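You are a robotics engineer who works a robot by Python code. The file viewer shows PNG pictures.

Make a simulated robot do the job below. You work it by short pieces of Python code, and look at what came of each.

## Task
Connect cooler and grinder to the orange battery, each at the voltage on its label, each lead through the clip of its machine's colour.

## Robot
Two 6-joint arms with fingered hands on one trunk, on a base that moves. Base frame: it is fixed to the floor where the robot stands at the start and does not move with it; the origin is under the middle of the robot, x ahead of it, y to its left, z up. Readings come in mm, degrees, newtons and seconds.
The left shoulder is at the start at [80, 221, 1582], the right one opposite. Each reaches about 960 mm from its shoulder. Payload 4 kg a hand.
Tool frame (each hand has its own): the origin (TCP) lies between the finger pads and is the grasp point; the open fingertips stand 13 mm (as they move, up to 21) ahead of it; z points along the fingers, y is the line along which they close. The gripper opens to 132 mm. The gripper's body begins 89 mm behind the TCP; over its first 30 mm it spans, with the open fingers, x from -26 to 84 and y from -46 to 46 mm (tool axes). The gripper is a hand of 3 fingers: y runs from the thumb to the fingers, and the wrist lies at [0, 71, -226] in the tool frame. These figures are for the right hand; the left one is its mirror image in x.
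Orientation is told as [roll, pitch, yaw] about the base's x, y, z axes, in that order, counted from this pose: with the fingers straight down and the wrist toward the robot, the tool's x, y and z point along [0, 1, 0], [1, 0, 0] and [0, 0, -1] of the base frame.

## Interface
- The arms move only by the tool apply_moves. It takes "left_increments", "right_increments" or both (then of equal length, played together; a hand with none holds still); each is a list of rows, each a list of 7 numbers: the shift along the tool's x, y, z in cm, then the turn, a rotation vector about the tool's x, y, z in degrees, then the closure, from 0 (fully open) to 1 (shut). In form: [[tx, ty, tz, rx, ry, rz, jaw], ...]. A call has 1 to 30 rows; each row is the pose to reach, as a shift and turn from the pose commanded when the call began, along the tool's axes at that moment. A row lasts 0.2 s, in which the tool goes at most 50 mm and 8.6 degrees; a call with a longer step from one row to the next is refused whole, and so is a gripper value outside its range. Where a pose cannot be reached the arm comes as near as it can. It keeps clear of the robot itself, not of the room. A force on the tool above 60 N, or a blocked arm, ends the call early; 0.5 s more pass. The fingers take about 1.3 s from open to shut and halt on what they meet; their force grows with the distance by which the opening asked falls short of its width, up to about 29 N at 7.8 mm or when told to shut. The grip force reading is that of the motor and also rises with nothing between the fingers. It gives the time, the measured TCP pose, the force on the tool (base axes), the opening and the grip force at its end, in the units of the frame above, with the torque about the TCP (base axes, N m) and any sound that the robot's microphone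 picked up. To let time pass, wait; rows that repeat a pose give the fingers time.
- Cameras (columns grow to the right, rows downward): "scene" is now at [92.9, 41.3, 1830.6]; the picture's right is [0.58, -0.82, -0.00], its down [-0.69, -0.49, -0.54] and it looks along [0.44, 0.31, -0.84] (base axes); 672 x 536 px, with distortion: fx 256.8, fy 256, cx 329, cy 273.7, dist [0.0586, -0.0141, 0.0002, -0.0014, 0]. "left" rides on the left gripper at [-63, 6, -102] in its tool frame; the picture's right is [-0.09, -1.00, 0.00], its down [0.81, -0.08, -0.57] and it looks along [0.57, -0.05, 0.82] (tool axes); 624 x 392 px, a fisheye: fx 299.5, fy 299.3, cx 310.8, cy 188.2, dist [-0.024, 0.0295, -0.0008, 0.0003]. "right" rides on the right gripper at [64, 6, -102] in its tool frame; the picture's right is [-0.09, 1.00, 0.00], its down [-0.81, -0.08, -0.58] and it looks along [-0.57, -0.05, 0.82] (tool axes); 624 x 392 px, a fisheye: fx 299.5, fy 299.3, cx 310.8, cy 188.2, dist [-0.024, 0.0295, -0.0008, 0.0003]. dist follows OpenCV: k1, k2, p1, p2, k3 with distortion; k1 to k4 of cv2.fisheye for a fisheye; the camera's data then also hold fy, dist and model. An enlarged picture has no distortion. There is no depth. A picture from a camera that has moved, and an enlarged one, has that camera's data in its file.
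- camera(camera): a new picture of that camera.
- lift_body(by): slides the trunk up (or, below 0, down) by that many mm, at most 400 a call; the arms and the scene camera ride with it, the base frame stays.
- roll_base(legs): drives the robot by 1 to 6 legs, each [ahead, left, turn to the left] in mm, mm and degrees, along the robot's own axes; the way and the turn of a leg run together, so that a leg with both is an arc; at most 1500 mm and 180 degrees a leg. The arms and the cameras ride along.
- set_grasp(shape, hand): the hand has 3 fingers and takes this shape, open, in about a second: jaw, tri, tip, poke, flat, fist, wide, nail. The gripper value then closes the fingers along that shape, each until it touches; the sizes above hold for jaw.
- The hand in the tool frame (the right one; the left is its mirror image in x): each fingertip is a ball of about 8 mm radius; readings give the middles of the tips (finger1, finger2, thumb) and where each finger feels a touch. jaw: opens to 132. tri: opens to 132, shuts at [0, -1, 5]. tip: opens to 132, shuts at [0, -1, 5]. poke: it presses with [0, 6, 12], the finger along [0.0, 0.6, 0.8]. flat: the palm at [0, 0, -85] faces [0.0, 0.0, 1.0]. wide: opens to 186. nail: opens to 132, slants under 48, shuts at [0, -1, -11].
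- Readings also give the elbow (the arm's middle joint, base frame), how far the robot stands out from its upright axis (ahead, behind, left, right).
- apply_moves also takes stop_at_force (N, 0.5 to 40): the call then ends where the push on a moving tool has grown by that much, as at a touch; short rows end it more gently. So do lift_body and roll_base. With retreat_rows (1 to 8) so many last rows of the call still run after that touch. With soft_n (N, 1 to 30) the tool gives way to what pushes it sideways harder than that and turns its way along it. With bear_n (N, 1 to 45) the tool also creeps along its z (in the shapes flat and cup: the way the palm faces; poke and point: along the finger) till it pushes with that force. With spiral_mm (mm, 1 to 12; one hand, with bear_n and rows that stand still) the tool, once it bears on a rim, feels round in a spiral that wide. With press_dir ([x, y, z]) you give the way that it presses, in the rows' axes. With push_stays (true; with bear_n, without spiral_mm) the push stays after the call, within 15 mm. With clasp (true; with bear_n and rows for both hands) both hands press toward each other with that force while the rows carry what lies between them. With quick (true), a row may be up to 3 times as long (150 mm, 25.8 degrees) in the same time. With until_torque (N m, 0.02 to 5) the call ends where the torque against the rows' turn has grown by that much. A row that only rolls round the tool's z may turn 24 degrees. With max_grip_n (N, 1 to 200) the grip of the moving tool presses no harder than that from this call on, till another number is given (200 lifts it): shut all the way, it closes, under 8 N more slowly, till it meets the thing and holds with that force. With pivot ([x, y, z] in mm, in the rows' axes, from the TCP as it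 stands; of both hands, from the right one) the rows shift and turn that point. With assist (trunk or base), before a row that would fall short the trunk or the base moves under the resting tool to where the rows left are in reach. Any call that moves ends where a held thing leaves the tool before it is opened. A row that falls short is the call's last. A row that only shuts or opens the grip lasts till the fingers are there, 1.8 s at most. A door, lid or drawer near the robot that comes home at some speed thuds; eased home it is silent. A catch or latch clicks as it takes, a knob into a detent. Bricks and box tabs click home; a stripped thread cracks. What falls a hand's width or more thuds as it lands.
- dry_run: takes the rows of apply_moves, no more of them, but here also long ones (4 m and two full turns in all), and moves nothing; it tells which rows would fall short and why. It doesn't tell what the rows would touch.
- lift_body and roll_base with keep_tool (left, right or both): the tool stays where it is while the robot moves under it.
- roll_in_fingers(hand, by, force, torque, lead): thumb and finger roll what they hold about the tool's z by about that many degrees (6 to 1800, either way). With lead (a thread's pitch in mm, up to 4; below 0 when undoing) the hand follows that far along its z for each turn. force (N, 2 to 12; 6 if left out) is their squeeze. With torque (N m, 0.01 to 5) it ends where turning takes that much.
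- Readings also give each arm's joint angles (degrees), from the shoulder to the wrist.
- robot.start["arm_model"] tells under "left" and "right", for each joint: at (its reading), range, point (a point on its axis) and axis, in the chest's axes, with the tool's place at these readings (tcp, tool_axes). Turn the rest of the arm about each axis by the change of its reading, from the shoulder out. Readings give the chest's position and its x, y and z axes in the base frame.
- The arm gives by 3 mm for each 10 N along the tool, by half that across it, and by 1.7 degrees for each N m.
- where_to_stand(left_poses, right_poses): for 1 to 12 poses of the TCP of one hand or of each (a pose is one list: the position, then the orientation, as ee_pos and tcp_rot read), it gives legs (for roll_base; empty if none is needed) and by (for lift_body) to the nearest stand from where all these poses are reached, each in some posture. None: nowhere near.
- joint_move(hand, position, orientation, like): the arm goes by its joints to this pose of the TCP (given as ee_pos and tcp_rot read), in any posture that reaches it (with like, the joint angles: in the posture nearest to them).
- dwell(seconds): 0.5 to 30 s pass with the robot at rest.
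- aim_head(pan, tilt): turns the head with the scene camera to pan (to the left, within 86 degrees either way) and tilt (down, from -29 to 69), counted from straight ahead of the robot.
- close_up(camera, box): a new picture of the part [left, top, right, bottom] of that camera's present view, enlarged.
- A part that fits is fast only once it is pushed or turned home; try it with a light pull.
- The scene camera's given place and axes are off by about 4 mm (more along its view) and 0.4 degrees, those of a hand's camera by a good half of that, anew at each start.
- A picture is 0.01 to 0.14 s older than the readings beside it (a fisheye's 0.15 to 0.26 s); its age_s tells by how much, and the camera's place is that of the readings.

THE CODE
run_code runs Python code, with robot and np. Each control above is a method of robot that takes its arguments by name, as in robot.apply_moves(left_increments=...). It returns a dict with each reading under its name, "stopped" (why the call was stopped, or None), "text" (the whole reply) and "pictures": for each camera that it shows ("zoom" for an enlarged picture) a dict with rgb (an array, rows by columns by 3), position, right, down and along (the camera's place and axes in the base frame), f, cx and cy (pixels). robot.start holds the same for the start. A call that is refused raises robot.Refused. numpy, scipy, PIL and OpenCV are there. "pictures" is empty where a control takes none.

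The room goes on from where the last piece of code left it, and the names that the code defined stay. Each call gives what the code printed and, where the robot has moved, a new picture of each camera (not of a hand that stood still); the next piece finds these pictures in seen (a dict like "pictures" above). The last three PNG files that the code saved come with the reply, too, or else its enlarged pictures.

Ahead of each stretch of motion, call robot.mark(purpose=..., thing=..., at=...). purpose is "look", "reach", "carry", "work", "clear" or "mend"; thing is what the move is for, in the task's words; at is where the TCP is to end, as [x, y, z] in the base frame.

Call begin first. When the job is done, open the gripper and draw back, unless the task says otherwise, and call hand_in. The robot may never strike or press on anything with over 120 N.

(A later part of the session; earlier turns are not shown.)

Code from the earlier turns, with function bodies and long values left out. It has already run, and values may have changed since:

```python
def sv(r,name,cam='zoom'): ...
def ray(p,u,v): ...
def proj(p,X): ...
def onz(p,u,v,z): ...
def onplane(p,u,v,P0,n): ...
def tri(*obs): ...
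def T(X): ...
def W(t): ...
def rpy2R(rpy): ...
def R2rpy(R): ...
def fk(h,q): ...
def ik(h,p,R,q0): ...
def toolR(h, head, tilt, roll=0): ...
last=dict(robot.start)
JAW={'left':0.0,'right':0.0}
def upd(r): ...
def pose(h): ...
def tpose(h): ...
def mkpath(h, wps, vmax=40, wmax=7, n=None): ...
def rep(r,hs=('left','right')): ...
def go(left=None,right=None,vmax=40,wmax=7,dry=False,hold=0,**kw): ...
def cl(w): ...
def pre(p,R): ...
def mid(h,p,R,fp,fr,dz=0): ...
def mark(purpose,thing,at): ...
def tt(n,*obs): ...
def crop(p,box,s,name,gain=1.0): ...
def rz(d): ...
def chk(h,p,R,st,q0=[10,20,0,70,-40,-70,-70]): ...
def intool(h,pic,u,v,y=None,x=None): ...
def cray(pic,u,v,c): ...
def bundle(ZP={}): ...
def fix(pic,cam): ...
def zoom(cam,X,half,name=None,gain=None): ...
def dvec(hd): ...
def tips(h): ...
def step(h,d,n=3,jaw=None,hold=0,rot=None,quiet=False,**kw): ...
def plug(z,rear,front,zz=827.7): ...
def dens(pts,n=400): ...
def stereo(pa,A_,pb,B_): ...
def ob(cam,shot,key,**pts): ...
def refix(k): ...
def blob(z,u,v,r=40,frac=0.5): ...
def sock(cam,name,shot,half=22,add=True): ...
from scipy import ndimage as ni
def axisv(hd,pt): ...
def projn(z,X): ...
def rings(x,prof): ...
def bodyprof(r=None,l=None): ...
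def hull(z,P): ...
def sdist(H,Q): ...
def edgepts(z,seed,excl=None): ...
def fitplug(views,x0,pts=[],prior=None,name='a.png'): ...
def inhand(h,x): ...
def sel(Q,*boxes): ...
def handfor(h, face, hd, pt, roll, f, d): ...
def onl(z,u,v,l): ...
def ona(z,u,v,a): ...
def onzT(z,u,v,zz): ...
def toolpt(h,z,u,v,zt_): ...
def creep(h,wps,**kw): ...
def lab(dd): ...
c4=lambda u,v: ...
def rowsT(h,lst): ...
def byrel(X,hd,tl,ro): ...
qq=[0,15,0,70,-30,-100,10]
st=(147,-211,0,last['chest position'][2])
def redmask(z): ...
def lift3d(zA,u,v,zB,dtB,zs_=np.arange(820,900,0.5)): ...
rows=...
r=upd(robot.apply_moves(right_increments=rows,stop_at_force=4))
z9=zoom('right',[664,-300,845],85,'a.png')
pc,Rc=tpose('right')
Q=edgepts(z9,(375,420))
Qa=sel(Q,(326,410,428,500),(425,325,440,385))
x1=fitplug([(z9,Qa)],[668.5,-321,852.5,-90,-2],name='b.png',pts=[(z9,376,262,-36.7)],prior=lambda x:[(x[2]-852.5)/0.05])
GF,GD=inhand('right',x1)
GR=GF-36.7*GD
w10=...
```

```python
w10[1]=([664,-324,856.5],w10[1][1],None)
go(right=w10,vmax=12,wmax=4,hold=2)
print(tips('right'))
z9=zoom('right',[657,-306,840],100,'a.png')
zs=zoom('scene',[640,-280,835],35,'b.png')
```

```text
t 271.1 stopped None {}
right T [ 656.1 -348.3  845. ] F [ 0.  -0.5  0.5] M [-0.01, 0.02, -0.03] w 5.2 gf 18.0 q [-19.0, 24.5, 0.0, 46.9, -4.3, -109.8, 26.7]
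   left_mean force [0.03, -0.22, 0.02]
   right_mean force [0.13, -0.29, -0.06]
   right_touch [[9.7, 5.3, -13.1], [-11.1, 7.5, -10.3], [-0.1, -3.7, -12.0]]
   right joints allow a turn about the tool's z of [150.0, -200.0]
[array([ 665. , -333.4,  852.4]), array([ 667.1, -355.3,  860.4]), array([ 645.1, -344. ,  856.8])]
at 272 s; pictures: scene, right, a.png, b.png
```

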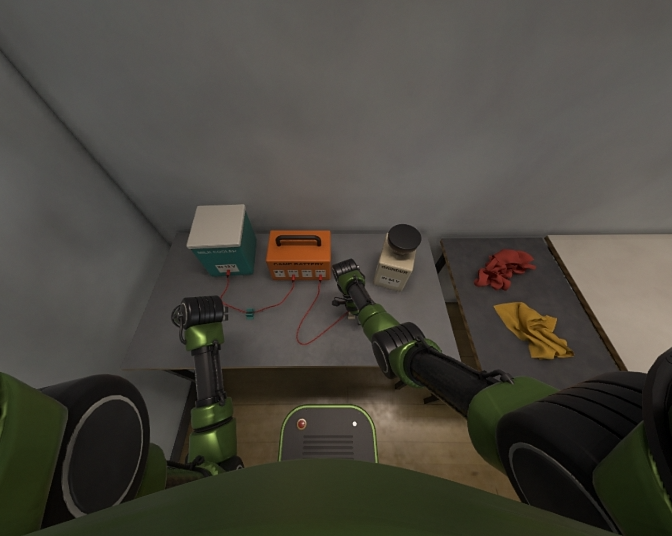

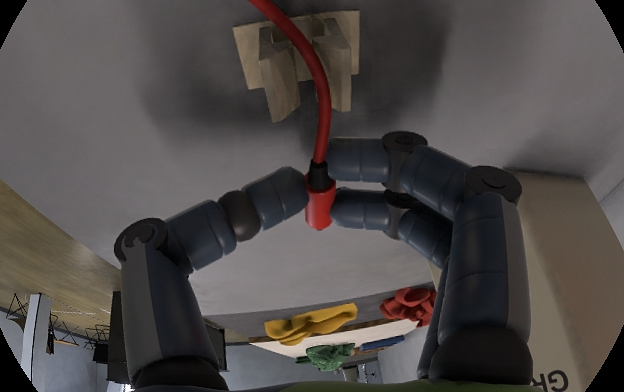

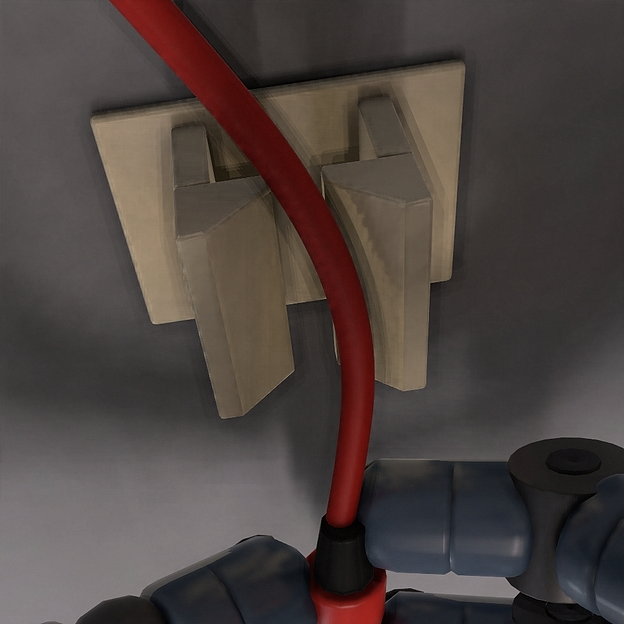

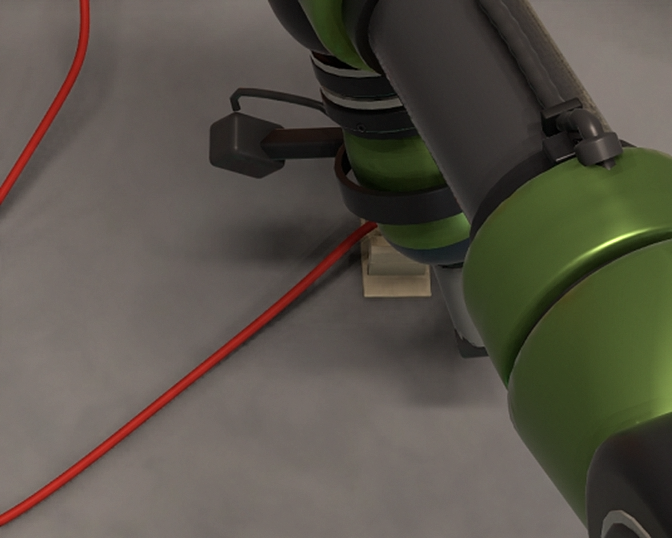

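```python
pc,Rc=tpose('right')
m9=redmask(z9);dt9=ni.distance_transform_edt(m9)
cam=z9['position']
for v in range(20,520,35):
    u=dt9[v].argmax();rad=dt9[v].max()
    ray=z9['along']+z9['right']*(u-z9['cx'])/z9['f']+z9['down']*(v-z9['cy'])/z9['f']
    depth=z9['f']*2.15/rad*np.sqrt(np.linalg.norm(ray))
    print(v,u,rad.round(1),T(cam+ray*depth))
ms=redmask(zs);dts=ni.distance_transform_edt(ms)
for v in (10,50,90,130,170): print('tri',v,*lift3d(z9,dt9[v].argmax(),v,zs,dts))
for nm,px,zz_ in (('near lip L',(270,174),836.9),('far lip L',(321,166),836.9),('near lip R',(294,371),839.3),('far lip R',(340,363),839.3),('near apex R',(242,416),846.3),('far apex R',(404,390),846.3)): print(nm,onzT(z9,*px,zz_))
print('relief',pc+Rc@GR,onzT(z9,342,526,857))
```

```text
20 158 22.8 [ 644.8 -280.1  823.1]
55 189 22.6 [ 647.5 -282.3  827. ]
90 220 21.9 [ 650.2 -285.3  828.7]
125 248 21.2 [ 652.6 -288.6  830.2]
160 275 20.5 [ 655.  -291.9  831.7]
195 298 19.7 [ 657.1 -295.7  832.6]
230 318 19.2 [ 658.8 -299.   834.9]
265 334 18.4 [ 660.4 -303.4  835.3]
300 346 18.0 [ 661.2 -306.7  838. ]
335 354 17.0 [ 662.  -312.3  837.5]
370 357 17.0 [ 661.7 -314.6  841.6]
405 356 16.0 [ 661.4 -321.   841. ]
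440 353 15.5 [ 660.4 -325.5  842.8]
475 348 15.3 [ 659.1 -329.1  845.9]
510 342 15.1 [ 657.5 -332.5  849.2]
Traceback (most recent call last):
  File "code186", line 10, in <module>
    for v in (10,50,90,130,170): print('tri',v,*lift3d(z9,dt9[v].argmax(),v,zs,dts))
                                                ~~~~~~^^^^^^^^^^^^^^^^^^^^^^^^^^^^^
  File "code177", line 11, in lift3d
    X=onz(zA,u,v,zz_);uu,vv=proj(zB,X)
  File "code3", line 30, in onz
    o,d=ray(p,u,v); return o+d*(z-o[2])/d[2]
        ~~~^^^^^^^
TypeError: 'numpy.ndarray' object is not callable
at 272 s; pictures: none, as the robot has not moved
```

```python
import linecache,re
src=''.join(linecache.getlines(onz.__code__.co_filename))
m_=re.search(r'^def ray\(.*?(?=^\S)',src,flags=re.S|re.M);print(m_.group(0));exec(m_.group(0),globals())
for v in (10,50,90,130,170): print('tri',v,*lift3d(z9,dt9[v].argmax(),v,zs,dts))
for nm,px,zz_ in (('near lip L',(270,174),836.9),('far lip L',(321,166),836.9),('near lip R',(294,371),839.3),('far lip R',(340,363),839.3),('near apex R',(242,416),846.3),('far apex R',(404,390),846.3)): print(nm,onzT(z9,*px,zz_))
print('relief',pc+Rc@GR,onzT(z9,342,526,857))
for v,zz_ in ((195,843),(230,846),(265,849),(335,853),(405,856),(440,857),(475,857)): print(v,onzT(z9,dt9[v].argmax(),v,zz_))
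```

```text
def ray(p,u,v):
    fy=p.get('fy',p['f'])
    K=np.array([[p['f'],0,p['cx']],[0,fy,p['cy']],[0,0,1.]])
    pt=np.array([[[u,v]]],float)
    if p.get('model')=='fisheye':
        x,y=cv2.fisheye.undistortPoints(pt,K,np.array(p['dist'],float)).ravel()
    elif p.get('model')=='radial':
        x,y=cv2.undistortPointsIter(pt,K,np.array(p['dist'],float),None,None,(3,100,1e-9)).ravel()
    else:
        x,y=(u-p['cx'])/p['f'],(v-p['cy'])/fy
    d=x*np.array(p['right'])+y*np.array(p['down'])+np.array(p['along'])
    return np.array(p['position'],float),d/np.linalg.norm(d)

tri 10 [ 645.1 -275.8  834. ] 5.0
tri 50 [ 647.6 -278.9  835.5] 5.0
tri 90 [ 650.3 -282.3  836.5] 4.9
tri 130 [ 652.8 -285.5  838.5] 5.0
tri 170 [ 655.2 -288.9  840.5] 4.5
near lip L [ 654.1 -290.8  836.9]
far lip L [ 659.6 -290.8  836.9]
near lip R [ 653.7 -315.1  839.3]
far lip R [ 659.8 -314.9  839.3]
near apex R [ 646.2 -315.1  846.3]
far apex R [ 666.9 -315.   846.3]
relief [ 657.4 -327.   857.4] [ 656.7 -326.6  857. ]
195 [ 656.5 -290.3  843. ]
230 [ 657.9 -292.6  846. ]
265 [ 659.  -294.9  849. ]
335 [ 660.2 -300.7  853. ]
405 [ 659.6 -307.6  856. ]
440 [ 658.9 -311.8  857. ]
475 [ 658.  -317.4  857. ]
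at 272 s; pictures: none, as the robot has not moved
```

```python
X0=pc+Rc@GR
w11=[byrel(X0+[-0.3,0,-6],-90,20.5,6),byrel(X0+[-1.3,0,-13],-90,21,6),byrel(X0+[-1.5,0,-20.5],-90,22,6)]
for p_,R_,_ in w11: print(p_,chk('right',p_,R_,st,qq)[:3])
go(right=w11,vmax=4.5,wmax=4,hold=2,stop_at_force=4)
print(tips('right'))
z9=zoom('right',[657,-306,836],100,'a.png')
zs=zoom('scene',[640,-280,835],35,'b.png')
```

```text
[ 655.7 -348.4  839.1] (array([ -18.9,   25.5,    0. ,   44.2,   -4.3, -108.4,   27.4]), np.float64(0.0), 7)
[ 654.7 -348.5  832.3] (array([ -19.1,   26.4,    0. ,   41.3,   -4.4, -106.5,   28. ]), np.float64(0.0), 8)
[ 654.5 -348.7  825.2] (array([ -19.5,   28.2,    0. ,   36.7,   -4.8, -104.1,   29. ]), np.float64(0.0), 11)
t 275.7 stopped None {}
right T [ 654.7 -348.   823.7] F [-1.5 -0.3  1.2] M [0.03, -0.01, -0.02] w 5.1 gf 18.4 q [-19.7, 28.0, 0.0, 36.7, -4.7, -103.6, 29.0]
   left_mean force [-0.15, -0.29, 0.28]
   right_mean force [0.33, -0.8, 0.48]
   right_touch [[10.8, 6.2, -13.6], [-10.5, 6.6, -10.1], [0.0, -4.5, -13.3]]
   right joints allow a turn about the tool's z of [140.0, -200.0]
[array([ 663.7, -332.9,  830.7]), array([ 665.6, -355.3,  838.2]), array([ 643.6, -343.2,  835.3])]
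at 276 s; pictures: scene, right, a.png, b.png
```

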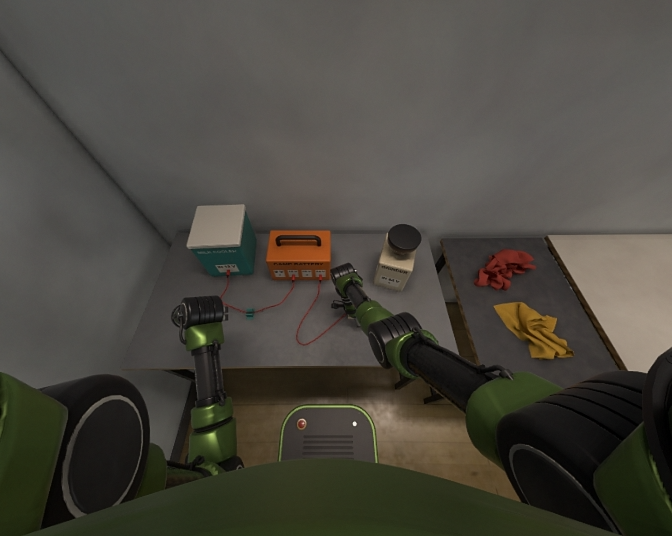

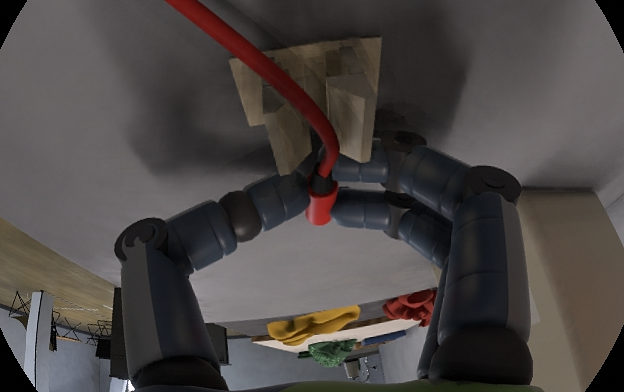

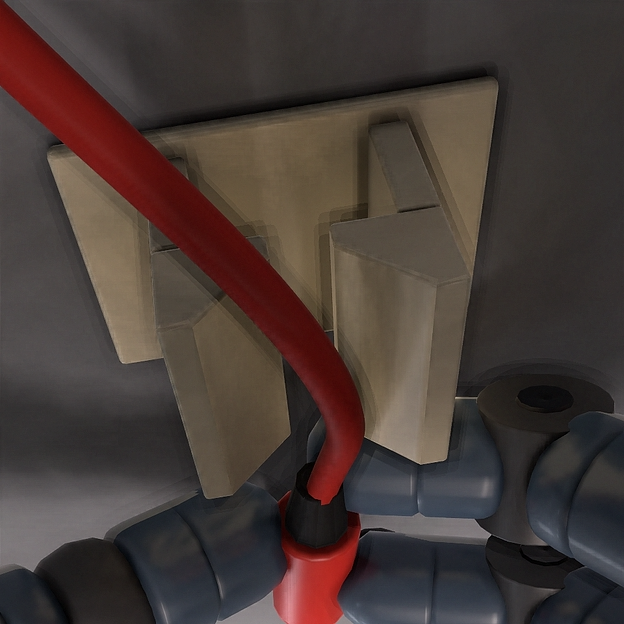

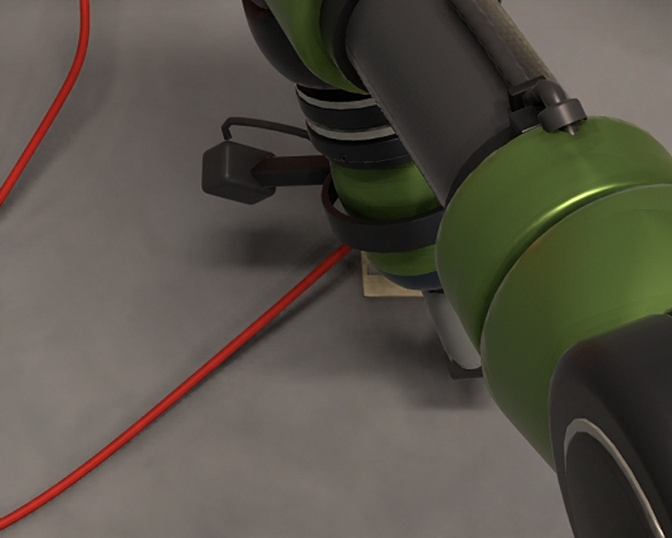

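```python
def cordpts(z,vs,r_=1.92):
    m=redmask(z);d_=ni.distance_transform_edt(m);out=[]
    for v in vs:
        u=d_[v].argmax();rad=d_[v].max()
        rv_=z['along']+z['right']*(u-z['cx'])/z['f']+z['down']*(v-z['cy'])/z['f']
        out.append(T(z['position']+rv_*z['f']*r_/rad*np.sqrt(np.linalg.norm(rv_))))
    return np.array(out)
print(cordpts(z9,range(80,490,30)))
for nm,px,zz_ in (('far lip L',(330,224),836.9),('near lip R',(290,433),839.3),('near apex R',(231,495),846.3),('far apex R',(420,463),846.3),('far apex L',(438,283),846.3)): print(nm,onzT(z9,*px,zz_))
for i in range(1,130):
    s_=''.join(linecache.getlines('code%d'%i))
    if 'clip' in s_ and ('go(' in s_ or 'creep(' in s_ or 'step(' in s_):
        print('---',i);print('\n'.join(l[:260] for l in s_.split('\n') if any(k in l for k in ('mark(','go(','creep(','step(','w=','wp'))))
```

```text
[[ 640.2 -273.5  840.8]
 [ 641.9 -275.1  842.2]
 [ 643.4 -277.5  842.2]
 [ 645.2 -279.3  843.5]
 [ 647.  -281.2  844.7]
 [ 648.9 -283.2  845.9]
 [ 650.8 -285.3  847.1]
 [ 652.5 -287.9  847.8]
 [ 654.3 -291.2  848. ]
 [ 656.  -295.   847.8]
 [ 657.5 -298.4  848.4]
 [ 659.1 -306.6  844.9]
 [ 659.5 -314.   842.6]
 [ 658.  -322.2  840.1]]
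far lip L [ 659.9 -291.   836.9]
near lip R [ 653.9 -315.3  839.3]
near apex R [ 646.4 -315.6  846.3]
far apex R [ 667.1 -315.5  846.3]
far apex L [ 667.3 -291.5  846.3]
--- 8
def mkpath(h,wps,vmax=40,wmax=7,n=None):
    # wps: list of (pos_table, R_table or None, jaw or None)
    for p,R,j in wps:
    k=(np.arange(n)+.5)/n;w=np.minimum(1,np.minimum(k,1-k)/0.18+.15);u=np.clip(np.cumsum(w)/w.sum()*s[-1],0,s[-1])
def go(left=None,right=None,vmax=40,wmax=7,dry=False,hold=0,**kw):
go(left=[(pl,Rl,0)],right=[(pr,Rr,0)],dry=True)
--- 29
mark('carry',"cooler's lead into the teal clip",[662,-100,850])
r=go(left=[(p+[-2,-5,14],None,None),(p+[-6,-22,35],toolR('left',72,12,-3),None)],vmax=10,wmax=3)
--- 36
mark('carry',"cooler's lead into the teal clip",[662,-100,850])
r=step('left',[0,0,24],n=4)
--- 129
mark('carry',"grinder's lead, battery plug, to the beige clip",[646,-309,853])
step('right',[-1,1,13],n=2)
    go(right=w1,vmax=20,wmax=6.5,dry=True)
at 276 s; pictures: none, as the robot has not moved
```

```python
pc,Rc=tpose('right');pl_,Rl_=tpose('left');print(pl_,np.round(Rl_,2),last['left_joint angles'])
ql=[-10,10,0,80,0,-50,-130]
for X,hd,tl,ro in (([600,-190,900],-50,12,0),([620,-232,822],-52,10,0),([657,-262,821],-90,10,0),([657,-262,821],-90,6,0),([657,-262,821],-80,10,0)):
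    q_,e_,m_,el_,wr_=chk('left',X,toolR('left',hd,tl,ro),st,last['left_joint angles']);print(X,hd,np.round(q_),e_,m_,np.round(el_),np.round(wr_))
wR=[(pc+[-2.3,-3,0.5],Rc,None),(pc+[-2,-18,1.5],toolR('right',-90,21,7),None),([668,-392,827],toolR('right',-85,18,8),None),([688,-424,828],toolR('right',-78,16,8),None)]
for p_,R_,_ in wR:
    q_,e_,m_,el_,wr_=chk('right',p_,R_,st,qq);print(p_,np.round(q_),e_,m_,np.round(el_),np.round(wr_),'cam',np.round(p_+R_@[84,6,-102]),'knuckle',np.round(p_+R_@[-22,65,-50]),np.hypot(wr_[0]-844,wr_[1]+486).round())
wL=[([580,20,975],toolR('left',-20,18,0),cl(22)),([595,-175,905],toolR('left',-50,12,0),cl(18))]
go(right=wR,left=wL,vmax=30,wmax=5,dry=True)
```

```text
[ 571.4  151.8 1020. ] [[ 0.9  0.1  0.4]
 [ 0.1 -1.   0. ]
 [ 0.4  0.  -0.9]] [14.0, -16.3, 0.0, 123.8, -36.5, -81.2, -93.7]
[600, -190, 900] -50 [-36.  -4.   0.  94. -38. -72. -94.] 0.0 43 [ 234.    1. 1155.] [ 512. -199. 1121.]
[620, -232, 822] -52 [-39.   7.   0.  69. -42. -63. -84.] 0.0 52 [ 286.  -41. 1163.] [ 536. -245. 1044.]
[657, -262, 821] -90 [ -33.   11.    0.   64.  -23.  -38. -130.] 0.0 42 [ 314.  -49. 1171.] [ 582. -223. 1043.]
[657, -262, 821] -90 [ -35.   12.    0.   62.  -27.  -41. -128.] 0.0 44 [ 319.  -57. 1173.] [ 582. -238. 1045.]
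[657, -262, 821] -80 [ -35.   11.    0.   63.  -32.  -43. -114.] 0.0 58 [ 314.  -54. 1171.] [ 577. -236. 1043.]
[ 652.4 -351.   824.2] [ -19.   27.    0.   38.   -5. -104.   29.] 0.0 11 [ 418. -364. 1216.] [ 697. -267. 1040.] cam [ 652. -235.  888.] knuckle [ 711. -353.  885.] 264.0
[ 652.7 -366.   825.2] [ -17.   24.    0.   43.   -6. -106.   27.] 0.0 9 [ 404. -376. 1206.] [ 693. -285. 1043.] cam [ 651. -251.  891.] knuckle [ 711. -369.  887.] 251.0
[668, -392, 827] [ -13.   23.    0.   48.   -9. -105.   16.] 0.0 10 [ 397. -391. 1200.] [ 698. -319. 1049.] cam [ 654. -281.  898.] knuckle [ 725. -393.  890.] 222.0
[688, -424, 828] [  -9.   23.    0.   47.  -14. -103.    5.] 0.0 12 [ 404. -404. 1202.] [ 710. -355. 1053.] cam [ 661. -318.  903.] knuckle [ 745. -419.  891.] 187.0
16 every row is in reach
left fingertips at the last pose, as now bent (base frame): [[573.0, 163.0, 913.0], [596.0, 156.0, 918.0], [597.0, 204.0, 916.0]]
right fingertips at the last pose, as now bent (base frame): [[804.0, 41.0, 836.0], [821.0, 26.0, 842.0], [797.0, 19.0, 839.0]]
at 276 s; pictures: scene
```

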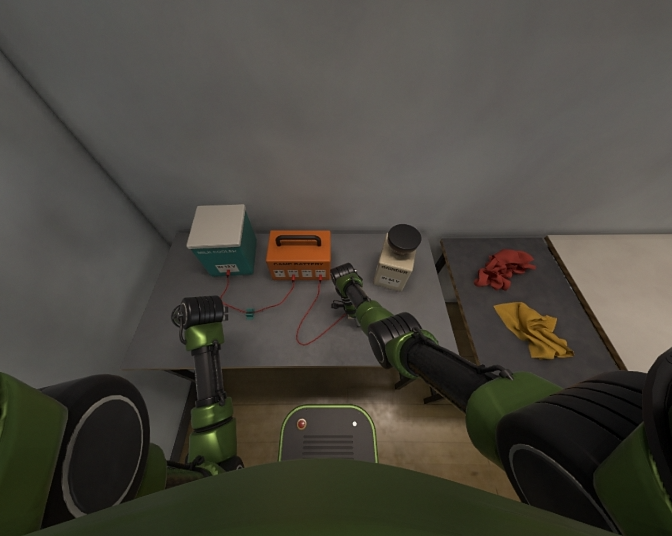

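```python
mark('work',"grinder's lead: draw the cord along the beige clip's slot",[648,-368,825])
X0=pc+Rc@GR
go(right=[byrel(X0+[-2.8,-1.5,0],-92,22,6),byrel(X0+[-6,-8,0.3],-100,22,7),byrel(X0+[-8,-17,0.5],-108,22,8)],vmax=4,wmax=3,hold=2)
print(tips('right'))
z9=zoom('right',[657,-306,836],100,'a.png')
zs=zoom('scene',[640,-280,835],35,'b.png')
```

```text
t 278.1 stopped None {}
right T [ 641.6 -364.4  823. ] F [ 0.6  0.1 -0.7] M [-0.02, 0.01, 0.02] w 4.7 gf 18.5 q [-16.1, 26.1, 0.0, 40.2, 3.7, -103.8, 43.3]
   left_mean force [0.13, -0.26, 0.06]
   right_mean force [-0.31, -0.12, -0.07]
   right_touch [[9.1, 5.7, -14.9], [-9.4, 8.7, -10.0], [-1.6, -3.1, -13.5]]
   right joints allow a turn about the tool's z of [130.0, -30.0]
[array([ 654.6, -351.4,  829.2]), array([ 650.1, -375.4,  839.7]), array([ 634. , -356.2,  835. ])]
at 278 s; pictures: scene, right, a.png, b.png
```

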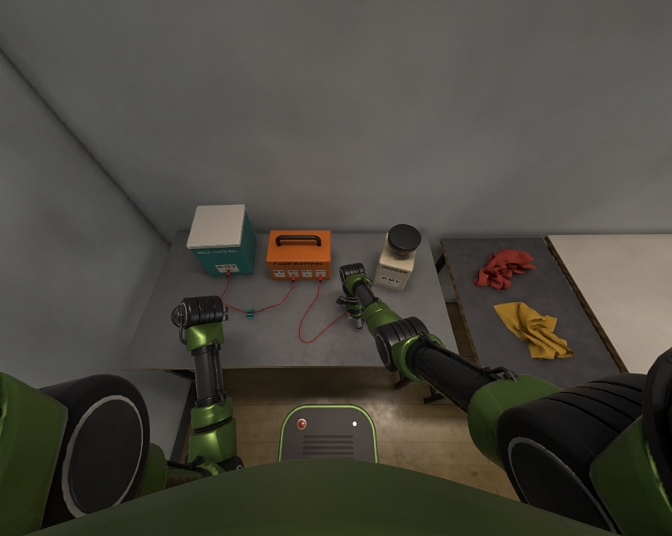

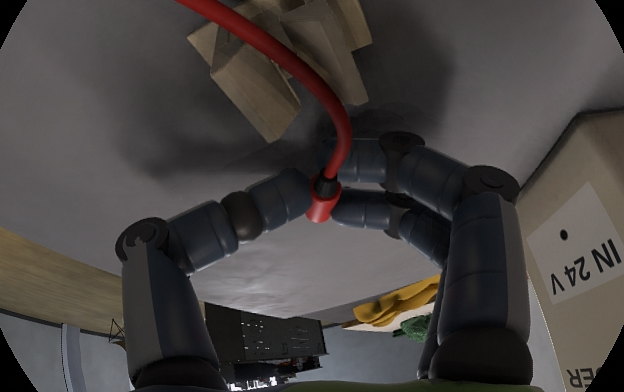

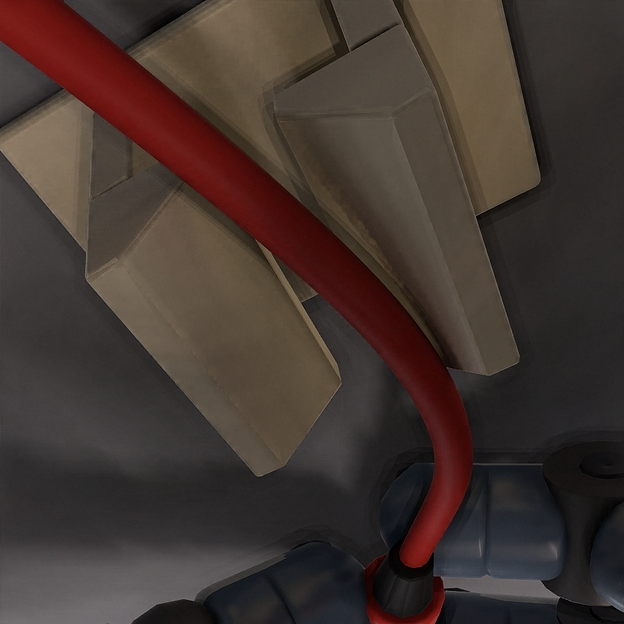

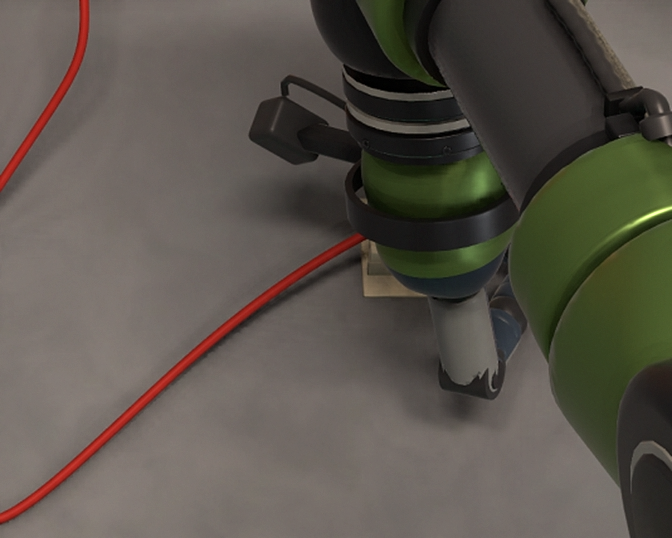

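```python
pc,Rc=tpose('right');print(last['right_fingertips'])
m9=redmask(z9);dt9=ni.distance_transform_edt(m9)
print(cordpts(z9,range(70,560,35)))
ms=redmask(zs);dts=ni.distance_transform_edt(ms)
for v in (40,60,90,120,150): print('tri',v,*lift3d(z9,dt9[v].argmax(),v,zs,dts))
for nm,px,zz_ in (('far lip L',(275,95),836.9),('far lip L top',(277,117),839.3),('near lip R',(340,381),839.3),('near apex R',(284,466),846.3),('far apex R',(488,375),846.3),('far apex L',(393,114),846.3),('near apex L',(118,258),846.3)): print(nm,onzT(z9,*px,zz_))
for v in (150,200,250,300,350,400,450,500,550): print(v,[onzT(z9,dt9[v].argmax(),v,zz_) for zz_ in (841,843,845)])
```

```text
[[13.3, 9.1, -10.8], [-12.9, 13.7, -10.9], [0.0, -8.1, -14.3]]
[[ 650.9 -283.4  837. ]
 [ 652.5 -285.8  838.6]
 [ 654.2 -288.2  840.5]
 [ 655.6 -291.1  841.5]
 [ 657.1 -294.1  842.4]
 [ 658.5 -297.1  843.7]
 [ 659.9 -300.8  844.1]
 [ 661.  -304.7  844.5]
 [ 661.8 -309.2  844.4]
 [ 662.4 -314.   844.4]
 [ 662.3 -319.   844.3]
 [ 661.3 -324.9  843.5]
 [ 659.  -330.7  842.7]
 [ 655.  -336.7  841.7]]
tri 40 [ 649.9 -281.   837. ] 4.7
tri 60 [ 650.7 -282.4  837.5] 4.8
tri 90 [ 651.9 -284.7  838. ] 4.9
tri 120 [ 653.  -287.2  838.5] 4.7
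tri 150 [ 653.9 -290.4  837.5] 1.6
far lip L [ 660.7 -290.2  836.9]
far lip L top [ 660.4 -290.5  839.3]
near lip R [ 654.4 -313.6  839.3]
near apex R [ 647.3 -313.9  846.3]
far apex R [ 667.3 -313.9  846.3]
far apex L [ 667.6 -290.6  846.3]
near apex L [ 647.5 -290.1  846.3]
150 [array([ 654.7, -288.9,  841. ]), array([ 655.1, -288.1,  843. ]), array([ 655.6, -287.2,  845. ])]
200 [array([ 656.5, -293.8,  841. ]), array([ 656.8, -292.8,  843. ]), array([ 657.2, -291.8,  845. ])]
250 [array([ 658.3, -299.3,  841. ]), array([ 658.6, -298.1,  843. ]), array([ 659. , -296.9,  845. ])]
300 [array([ 660.1, -305.4,  841. ]), array([ 660.4, -304. ,  843. ]), array([ 660.6, -302.5,  845. ])]
350 [array([ 661.5, -312.2,  841. ]), array([ 661.7, -310.5,  843. ]), array([ 661.9, -308.8,  845. ])]
400 [array([ 662. , -319.4,  841. ]), array([ 662.2, -317.4,  843. ]), array([ 662.4, -315.4,  845. ])]
450 [array([ 661.3, -327. ,  841. ]), array([ 661.5, -324.7,  843. ]), array([ 661.7, -322.5,  845. ])]
500 [array([ 657.7, -334.2,  841. ]), array([ 658.1, -331.6,  843. ]), array([ 658.4, -329.1,  845. ])]
550 [array([ 651.8, -341.3,  841. ]), array([ 652.3, -338.5,  843. ]), array([ 652.9, -335.8,  845. ])]
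at 278 s; pictures: none, as the robot has not moved
```

```python
zp=zoom('right',pc+Rc@[0,0,-12],60,'c.png')
GR=toolpt('right',z9,417,562,-21.5);print('GR',GR,pc+Rc@GR)
X0=pc+Rc@GR
w12=[byrel(X0+[-3,-1.5,-0.3],-114,26,9),byrel(X0+[-6.5,-3.5,-0.8],-120,31,10)]
ft=np.array(last['right_fingertips'])
for p_,R_,_ in w12: print(p_,chk('right',p_,R_,st,qq)[:3],[np.round(p_+R_@t,1) for t in ft],'cam low',np.round(p_+R_@[84,-6,-89]),'thumb kn',np.round(p_+R_@[12,-60,-45]))
```

```text
GR [ 12.2   4.9 -21.5] [ 650.3 -346.8  838.9]
[ 636.6 -365.9  824. ] (array([ -16.3,   29.3,    0. ,   33.7,    5. , -101.6,   50.9]), np.float64(0.0), 13) [array([ 651. , -354. ,  829.2]), array([ 644. , -376.6,  841.4]), array([ 630. , -356.1,  835.4])] cam low [ 672. -256.  866.] thumb kn [ 590. -312.  849.]
[ 630.7 -367.6  825.2] (array([-16.7,  37.4,   0. ,  17. ,   6.2, -94.9,  58.8]), np.float64(0.0), 15) [array([ 646.6, -357.2,  829.2]), array([ 637.3, -377.7,  843.4]), array([ 625.6, -356.2,  835.9])] cam low [ 680. -260.  857.] thumb kn [ 591. -306.  847.]
at 278 s; pictures: c.png
```

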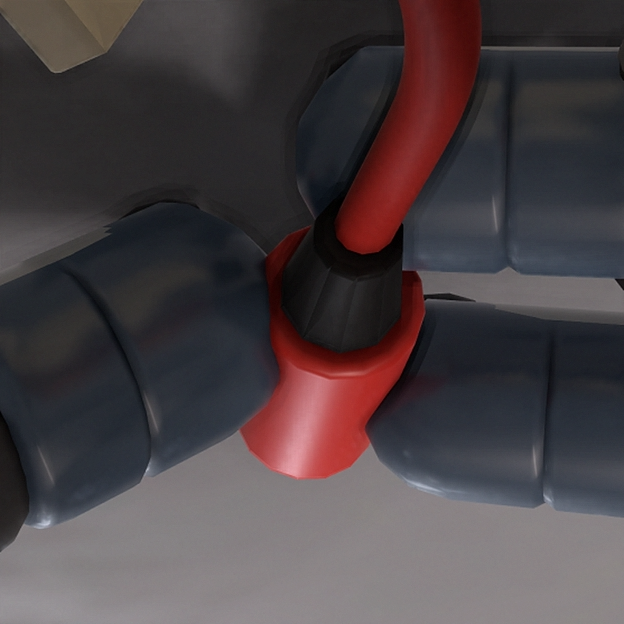

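```python
w12=[byrel(X0+[-3,-1.5,-0.3],-114,25.5,10),byrel(X0+[-6.5,-3.5,-0.8],-120,29,12)]
for p_,R_,_ in w12: print(chk('right',p_,R_,st,qq)[:3],(p_+R_@ft[0])[2])
go(right=w12,vmax=4,wmax=3,hold=2)
print(tips('right'),last['right_fingertips'])
z9=zoom('right',[657,-306,836],100,'a.png')
zs=zoom('scene',[640,-280,835],35,'b.png')
```

```text
(array([ -16.4,   27.8,    0. ,   36.6,    4.8, -101.8,   51.1]), np.float64(0.0), 13) 829.3031063089893
(array([-16.8,  30.1,   0. ,  31.7,   6. , -99.4,  59.1]), np.float64(0.0), 16) 829.2464313379957
t 280.2 stopped None {}
right T [ 630.8 -366.5  826.2] F [ 0.9 -0.3 -0.2] M [0.0, 0.0, 0.06] w 4.7 gf 17.8 q [-17.2, 28.8, 0.0, 34.1, 5.9, -99.9, 59.4]
   left_mean force [0.05, 0.11, 0.62]
   right_mean force [-0.4, 0.17, 0.04]
   right_touch [[8.9, 5.9, -15.4], [-9.9, 7.7, -9.3], [-0.7, -2.5, -12.6]]
   right joints allow a turn about the tool's z of [110.0, -10.0]
[array([ 646.4, -356. ,  831.1]), array([ 636.5, -376.7,  844.5]), array([ 625.1, -355.2,  836.7])] [[13.3, 9.1, -10.8], [-12.9, 13.7, -10.9], [0.0, -8.1, -14.3]]
at 280 s; pictures: scene, right, a.png, b.png
```

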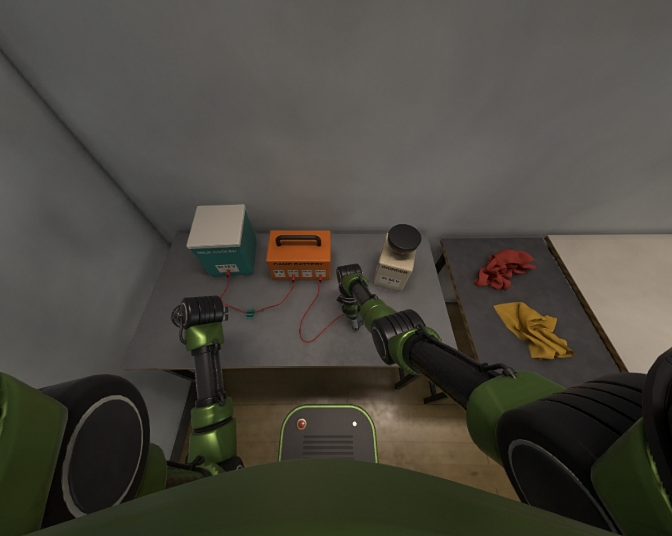

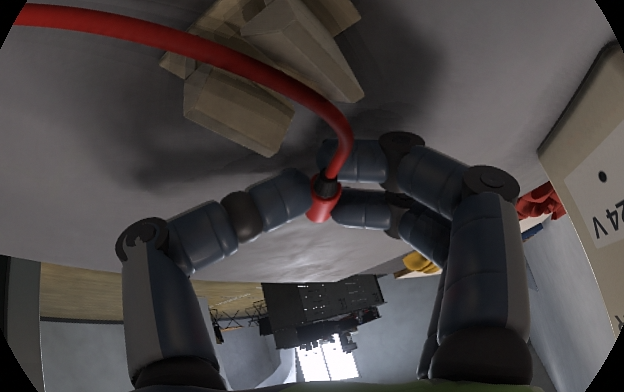

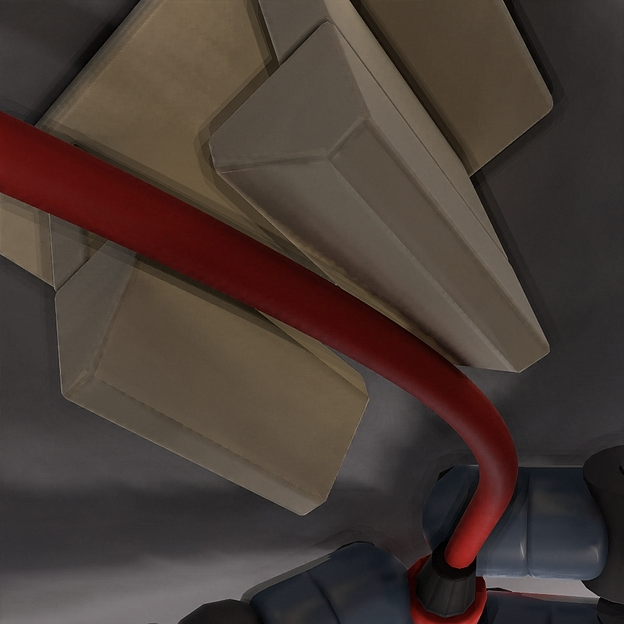

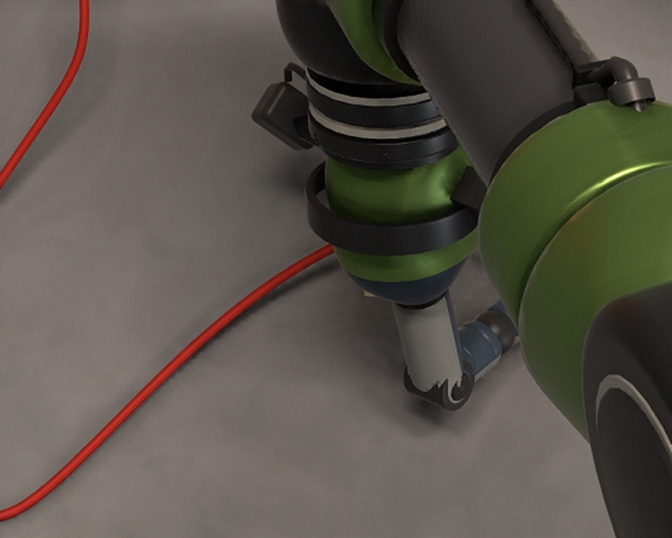

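```python
pc,Rc=tpose('right')
m9=redmask(z9);dt9=ni.distance_transform_edt(m9)
def cordcols(z,us,r_=1.92,vmax_=470):
    m=redmask(z);d_=ni.distance_transform_edt(m);out=[]
    for u in us:
        v=d_[:vmax_,u].argmax();rad=d_[:vmax_,u].max()
        rv_=z['along']+z['right']*(u-z['cx'])/z['f']+z['down']*(v-z['cy'])/z['f']
        out.append([u,v,*T(z['position']+rv_*z['f']*r_/rad*np.sqrt(np.linalg.norm(rv_)))])
    return np.array(out)
cc=cordcols(z9,range(60,500,40));print(cc)
for nm,px,zz_ in (('far lip L',(211,141),836.9),('far lip L top',(214,167),839.3),('near lip R',(369,398),839.3),('near apex R',(327,502),846.3),('far apex R',(521,372),846.3),('far apex L',(329,156),846.3),('near apex L',(95,377),846.3)): print(nm,onzT(z9,*px,zz_))
zw=zoom('right',[650,-280,836],150,'c.png')
dtw=ni.distance_transform_edt(redmask(zw))
ms=redmask(zs);dts=ni.distance_transform_edt(ms)
for u in (325,310,290,270,250): print('tri',u,*lift3d(zs,u,dts[200:400,u].argmax()+200,zw,dtw))
for u,v in cc[1:10,:2]: print(u,v,[onzT(z9,u,v,zz_) for zz_ in (838,840,842)])
print(T(z9['position']))
```

```text
[[  60.   179.   652.2 -284.9  838.3]
 [ 100.   198.   653.3 -286.8  839.3]
 [ 140.   217.   654.2 -288.9  839.9]
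 [ 180.   236.   655.2 -291.1  840.6]
 [ 220.   256.   656.  -293.6  841. ]
 [ 260.   277.   657.3 -295.8  842.4]
 [ 300.   298.   658.1 -298.8  842.7]
 [ 340.   320.   658.8 -302.4  842.7]
 [ 380.   343.   659.2 -307.2  841.9]
 [ 420.   367.   658.8 -315.   838.9]
 [ 460.   397.   658.  -325.6  835.3]]
far lip L [ 659.9 -290.2  836.9]
far lip L top [ 659.6 -290.2  839.3]
near lip R [ 653.6 -314.   839.3]
near apex R [ 646.4 -314.3  846.3]
far apex R [ 666.8 -314.3  846.3]
far apex L [ 666.9 -290.4  846.3]
near apex L [ 646.4 -290.7  846.3]
tri 325 [ 648.3 -274.4  837. ] 11.9
tri 310 [ 645.2 -268.2  836. ] 12.4
tri 290 [ 640.9 -259.9  834. ] 14.8
tri 270 [ 635.6 -251.7  832. ] 16.3
tri 250 [ 634.4 -243.8  820. ] 0
100.0 198.0 [array([ 652.6, -287.3,  838. ]), array([ 653.6, -286.4,  840. ]), array([ 654.6, -285.6,  842. ])]
140.0 217.0 [array([ 653.3, -289.8,  838. ]), array([ 654.3, -288.8,  840. ]), array([ 655.2, -287.9,  842. ])]
180.0 236.0 [array([ 654. , -292.5,  838. ]), array([ 654.9, -291.4,  840. ]), array([ 655.9, -290.3,  842. ])]
220.0 256.0 [array([ 654.7, -295.5,  838. ]), array([ 655.6, -294.3,  840. ]), array([ 656.5, -293. ,  842. ])]
260.0 277.0 [array([ 655.4, -298.7,  838. ]), array([ 656.3, -297.4,  840. ]), array([ 657.1, -296. ,  842. ])]
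300.0 298.0 [array([ 656.1, -302.3,  838. ]), array([ 657. , -300.8,  840. ]), array([ 657.8, -299.3,  842. ])]
340.0 320.0 [array([ 656.9, -306.3,  838. ]), array([ 657.7, -304.6,  840. ]), array([ 658.5, -303. ,  842. ])]
380.0 343.0 [array([ 657.7, -310.8,  838. ]), array([ 658.5, -309. ,  840. ]), array([ 659.2, -307.1,  842. ])]
420.0 367.0 [array([ 658.5, -315.9,  838. ]), array([ 659.2, -313.9,  840. ]), array([ 660. , -311.8,  842. ])]
[ 676.1 -266.8  885.2]
at 280 s; pictures: c.png
```

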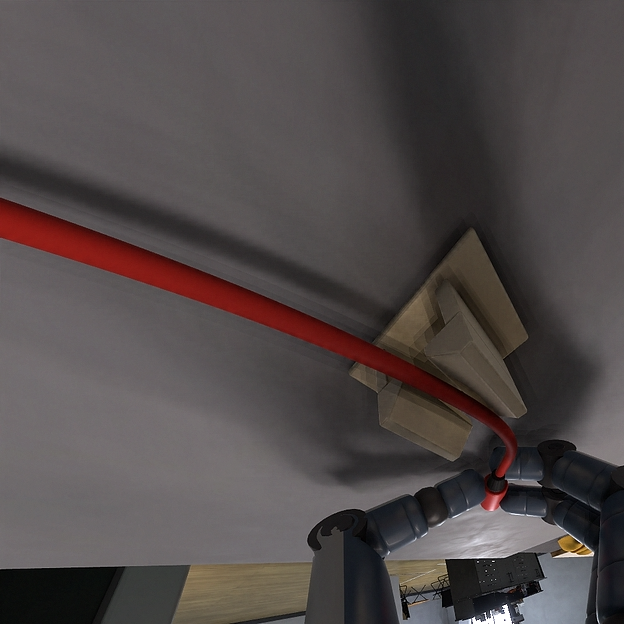

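```python
X0=pc+Rc@GR
w12=[byrel(X0+[-2.5,1.2,-0.5],-123,29,12),byrel(X0+[-5.5,4.5,-1.2],-127,29.5,13)]
for p_,R_,_ in w12: print(chk('right',p_,R_,st,qq)[:3],(p_+R_@ft[0]))
go(right=w12,vmax=2.5,wmax=2.5,hold=2)
print(tips('right'),last['right_fingertips'])
z9=zoom('right',[657,-306,836],100,'a.png')
zs=zoom('scene',[640,-280,835],35,'b.png')
```

```text
(array([-16.6,  29.6,   0. ,  32.7,   7.7, -99.7,  61.7]), np.float64(0.0), 15) [ 643.5 -355.   830.6]
(array([-16.8,  29.8,   0. ,  32.2,   9.4, -98.5,  65.9]), np.float64(0.0), 17) [ 640.1 -352.   830. ]
t 281.9 stopped None {}
right T [ 622.  -360.8  824.6] F [ 0.6 -0.   0.9] M [-0.02, 0.01, -0.01] w 4.7 gf 18.0 q [-17.1, 29.2, 0.0, 33.2, 9.4, -98.7, 65.9]
   left_mean force [0.24, 0.21, -0.05]
   right_mean force [0.08, -0.04, 0.25]
   right_touch [[9.3, 5.3, -14.7], [-10.5, 8.1, -10.4], [-1.3, -3.4, -12.9]]
   right joints allow a turn about the tool's z of [100.0, -10.0]
[array([ 638.7, -352.2,  829.4]), array([ 626.3, -371.3,  843.1]), array([ 617.7, -348.7,  834.9])] [[13.3, 9.1, -10.8], [-12.9, 13.7, -10.9], [0.0, -8.1, -14.3]]
at 282 s; pictures: scene, right, a.png, b.png
```

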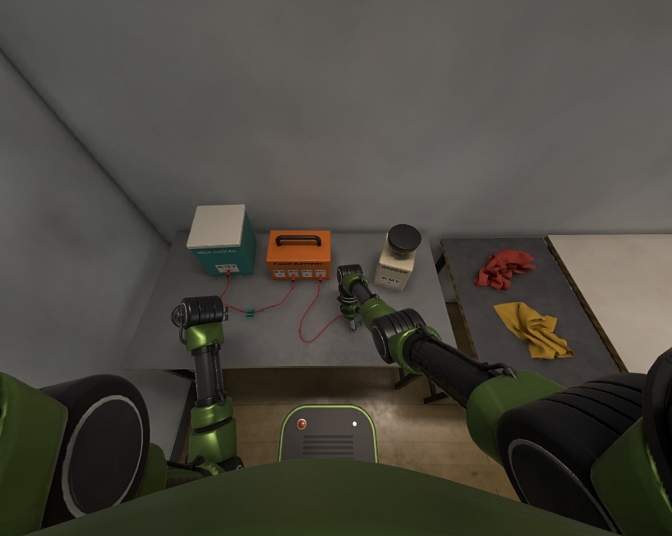

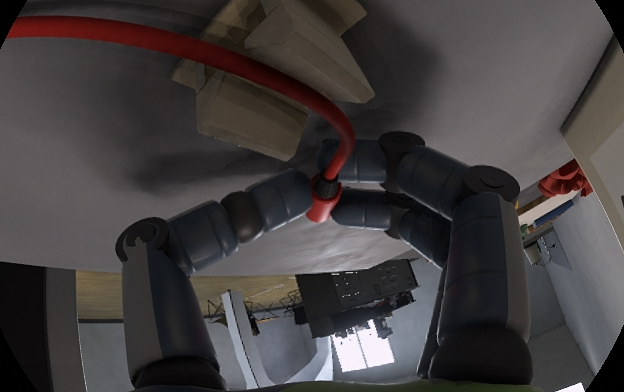

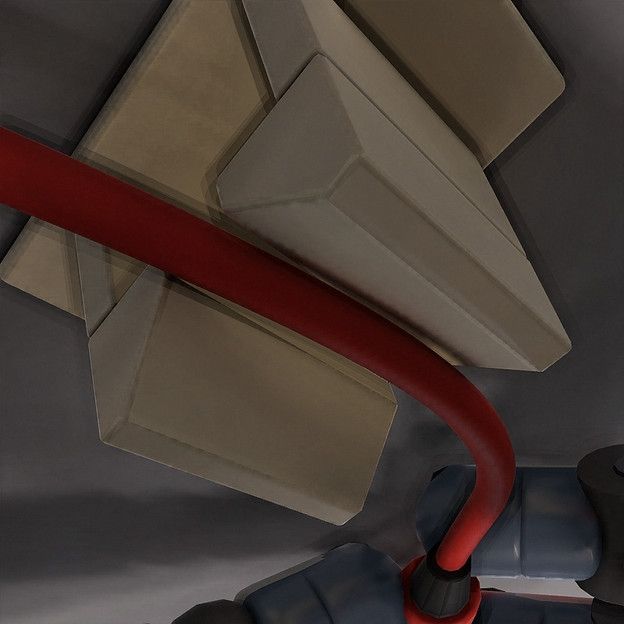

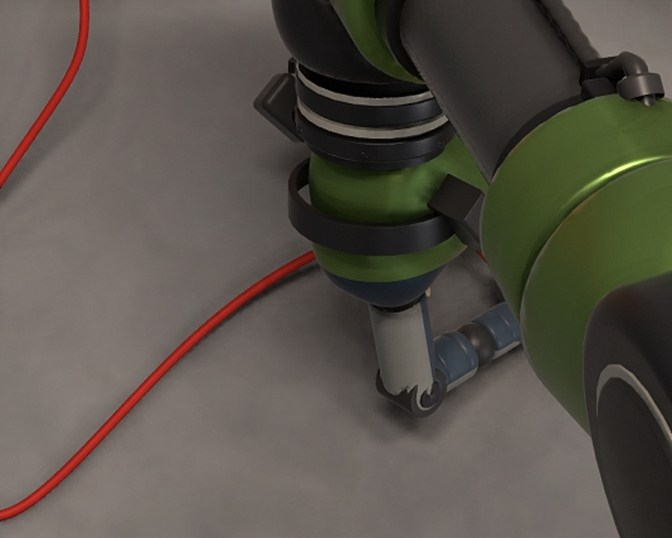

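```python
pc,Rc=tpose('right')
cc=cordcols(z9,range(60,500,40));print(cc)
for nm,px,zz_ in (('far lip L',(217,181),836.9),('far lip L top',(221,207),839.3),('near lip R',(396,404),839.3),('near apex R',(362,510),846.3),('far apex R',(540,371),846.3),('far apex L',(325,194),846.3),('near apex L',(130,420),846.3)): print(nm,onzT(z9,*px,zz_))
zw=zoom('right',[650,-280,836],150,'c.png')
dtw=ni.distance_transform_edt(redmask(zw))
ms=redmask(zs);dts=ni.distance_transform_edt(ms)
for u in (308,295,280,265): print('tri',u,*lift3d(zs,u,dts[200:400,u].argmax()+200,zw,dtw))
for u,v in cc[2:10,:2]: print(u,v,[onzT(z9,u,v,zz_) for zz_ in (838,840,842)])
print(T(z9['position']))
```

```text
[[  60.   190.   654.8 -284.   836. ]
 [ 100.   207.   655.8 -286.   837.1]
 [ 140.   225.   656.7 -288.2  838.1]
 [ 180.   244.   657.6 -290.4  839.2]
 [ 220.   262.   658.4 -292.8  839.9]
 [ 260.   281.   658.9 -295.8  840.2]
 [ 300.   302.   659.7 -298.5  841.2]
 [ 340.   323.   660.5 -301.4  842.2]
 [ 380.   345.   660.6 -305.9  841.9]
 [ 420.   372.   660.8 -310.3  842.5]
 [ 460.   401.   658.6 -320.7  838.7]]
far lip L [ 661.6 -290.9  836.9]
far lip L top [ 661.4 -290.9  839.3]
near lip R [ 655.2 -314.8  839.3]
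near apex R [ 647.9 -315.1  846.3]
far apex R [ 668.3 -315.   846.3]
far apex L [ 668.6 -291.2  846.3]
near apex L [ 648.1 -291.6  846.3]
tri 308 [ 648.1 -267.7  831. ] 12.0
tri 295 [ 645.7 -262.3  829.5] 12.3
tri 280 [ 642.4 -256.1  828. ] 14.1
tri 265 [ 639.1 -249.9  826.5] 14.6
140.0 225.0 [array([ 656.7, -288.2,  838. ]), array([ 657.8, -287.3,  840. ]), array([ 658.9, -286.4,  842. ])]
180.0 244.0 [array([ 657., -291.,  838.]), array([ 658.1, -290. ,  840. ]), array([ 659.2, -288.9,  842. ])]
220.0 262.0 [array([ 657.4, -294. ,  838. ]), array([ 658.5, -292.8,  840. ]), array([ 659.5, -291.6,  842. ])]
260.0 281.0 [array([ 657.8, -297.2,  838. ]), array([ 658.8, -295.9,  840. ]), array([ 659.9, -294.6,  842. ])]
300.0 302.0 [array([ 658.1, -300.9,  838. ]), array([ 659.1, -299.4,  840. ]), array([ 660.1, -298. ,  842. ])]
340.0 323.0 [array([ 658.4, -304.9,  838. ]), array([ 659.4, -303.3,  840. ]), array([ 660.4, -301.6,  842. ])]
380.0 345.0 [array([ 658.6, -309.5,  838. ]), array([ 659.6, -307.6,  840. ]), array([ 660.7, -305.8,  842. ])]
420.0 372.0 [array([ 658.5, -315. ,  838. ]), array([ 659.5, -312.9,  840. ]), array([ 660.5, -310.8,  842. ])]
[ 681.9 -267.2  883.9]
at 282 s; pictures: c.png
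```

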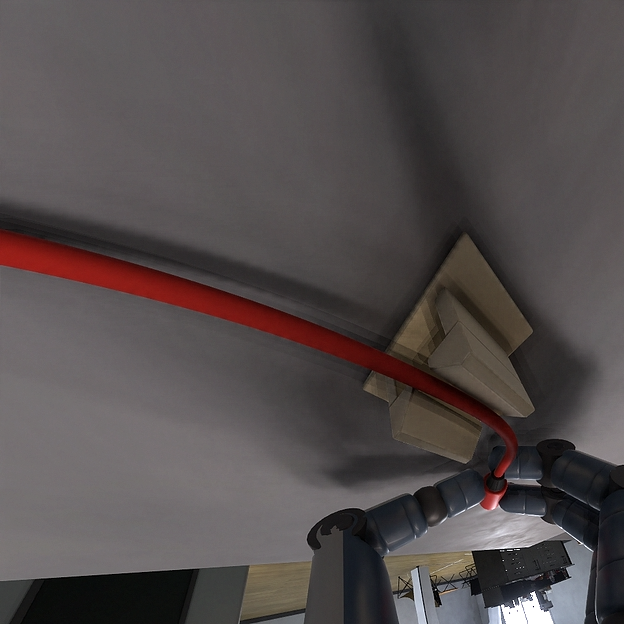

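```python
X0=pc+Rc@GR
w12=[byrel(X0+[-2,0.5,0],-128.5,31,13),byrel(X0+[-4.5,1.0,-0.2],-130,32.5,14)]
for p_,R_,_ in w12: print(chk('right',p_,R_,st,qq)[:3],(p_+R_@ft[0]),'cam low',np.round(p_+R_@[84,-6,-89]),'thumb kn',np.round(p_+R_@[12,-60,-45]))
go(right=w12,vmax=2,wmax=2,hold=2)
print(tips('right'),last['right_fingertips'])
z9=zoom('right',[657,-306,836],100,'a.png')
zs=zoom('scene',[640,-280,835],35,'b.png')
```

```text
(array([-16.9,  31.4,   0. ,  28.7,   9.9, -97.5,  67.9]), np.float64(0.0), 18) [ 636.4 -352.   829.5] cam low [ 682. -260.  856.] thumb kn [ 589. -293.  843.]
(array([-17.3,  32.8,   0. ,  25.8,  10. , -96.1,  70.5]), np.float64(0.0), 19) [ 633.6 -351.8  829.6] cam low [ 683. -260.  853.] thumb kn [ 588. -291.  842.]
t 283.4 stopped None {}
right T [ 618.2 -360.6  824.5] F [-0.3  0.5  0.2] M [0.04, -0.01, -0.01] w 4.3 gf 18.0 q [-17.5, 32.8, 0.0, 25.6, 9.9, -95.8, 70.3]
   left_mean force [0.23, 0.16, 0.57]
   right_mean force [-0.21, -0.07, -0.31]
   right_touch [[7.5, 6.8, -15.3], [-9.5, 8.4, -10.4], [-1.3, -1.8, -14.1]]
   right joints allow a turn about the tool's z of [100.0, 0.0]
[array([ 634.5, -352. ,  830.9]), array([ 622.2, -370.4,  843.5]), array([ 615.1, -347.1,  834.4])] [[11.9, 8.3, -13.0], [-12.9, 13.7, -10.9], [0.4, -8.3, -14.8]]
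at 283 s; pictures: scene, right, a.png, b.png
```

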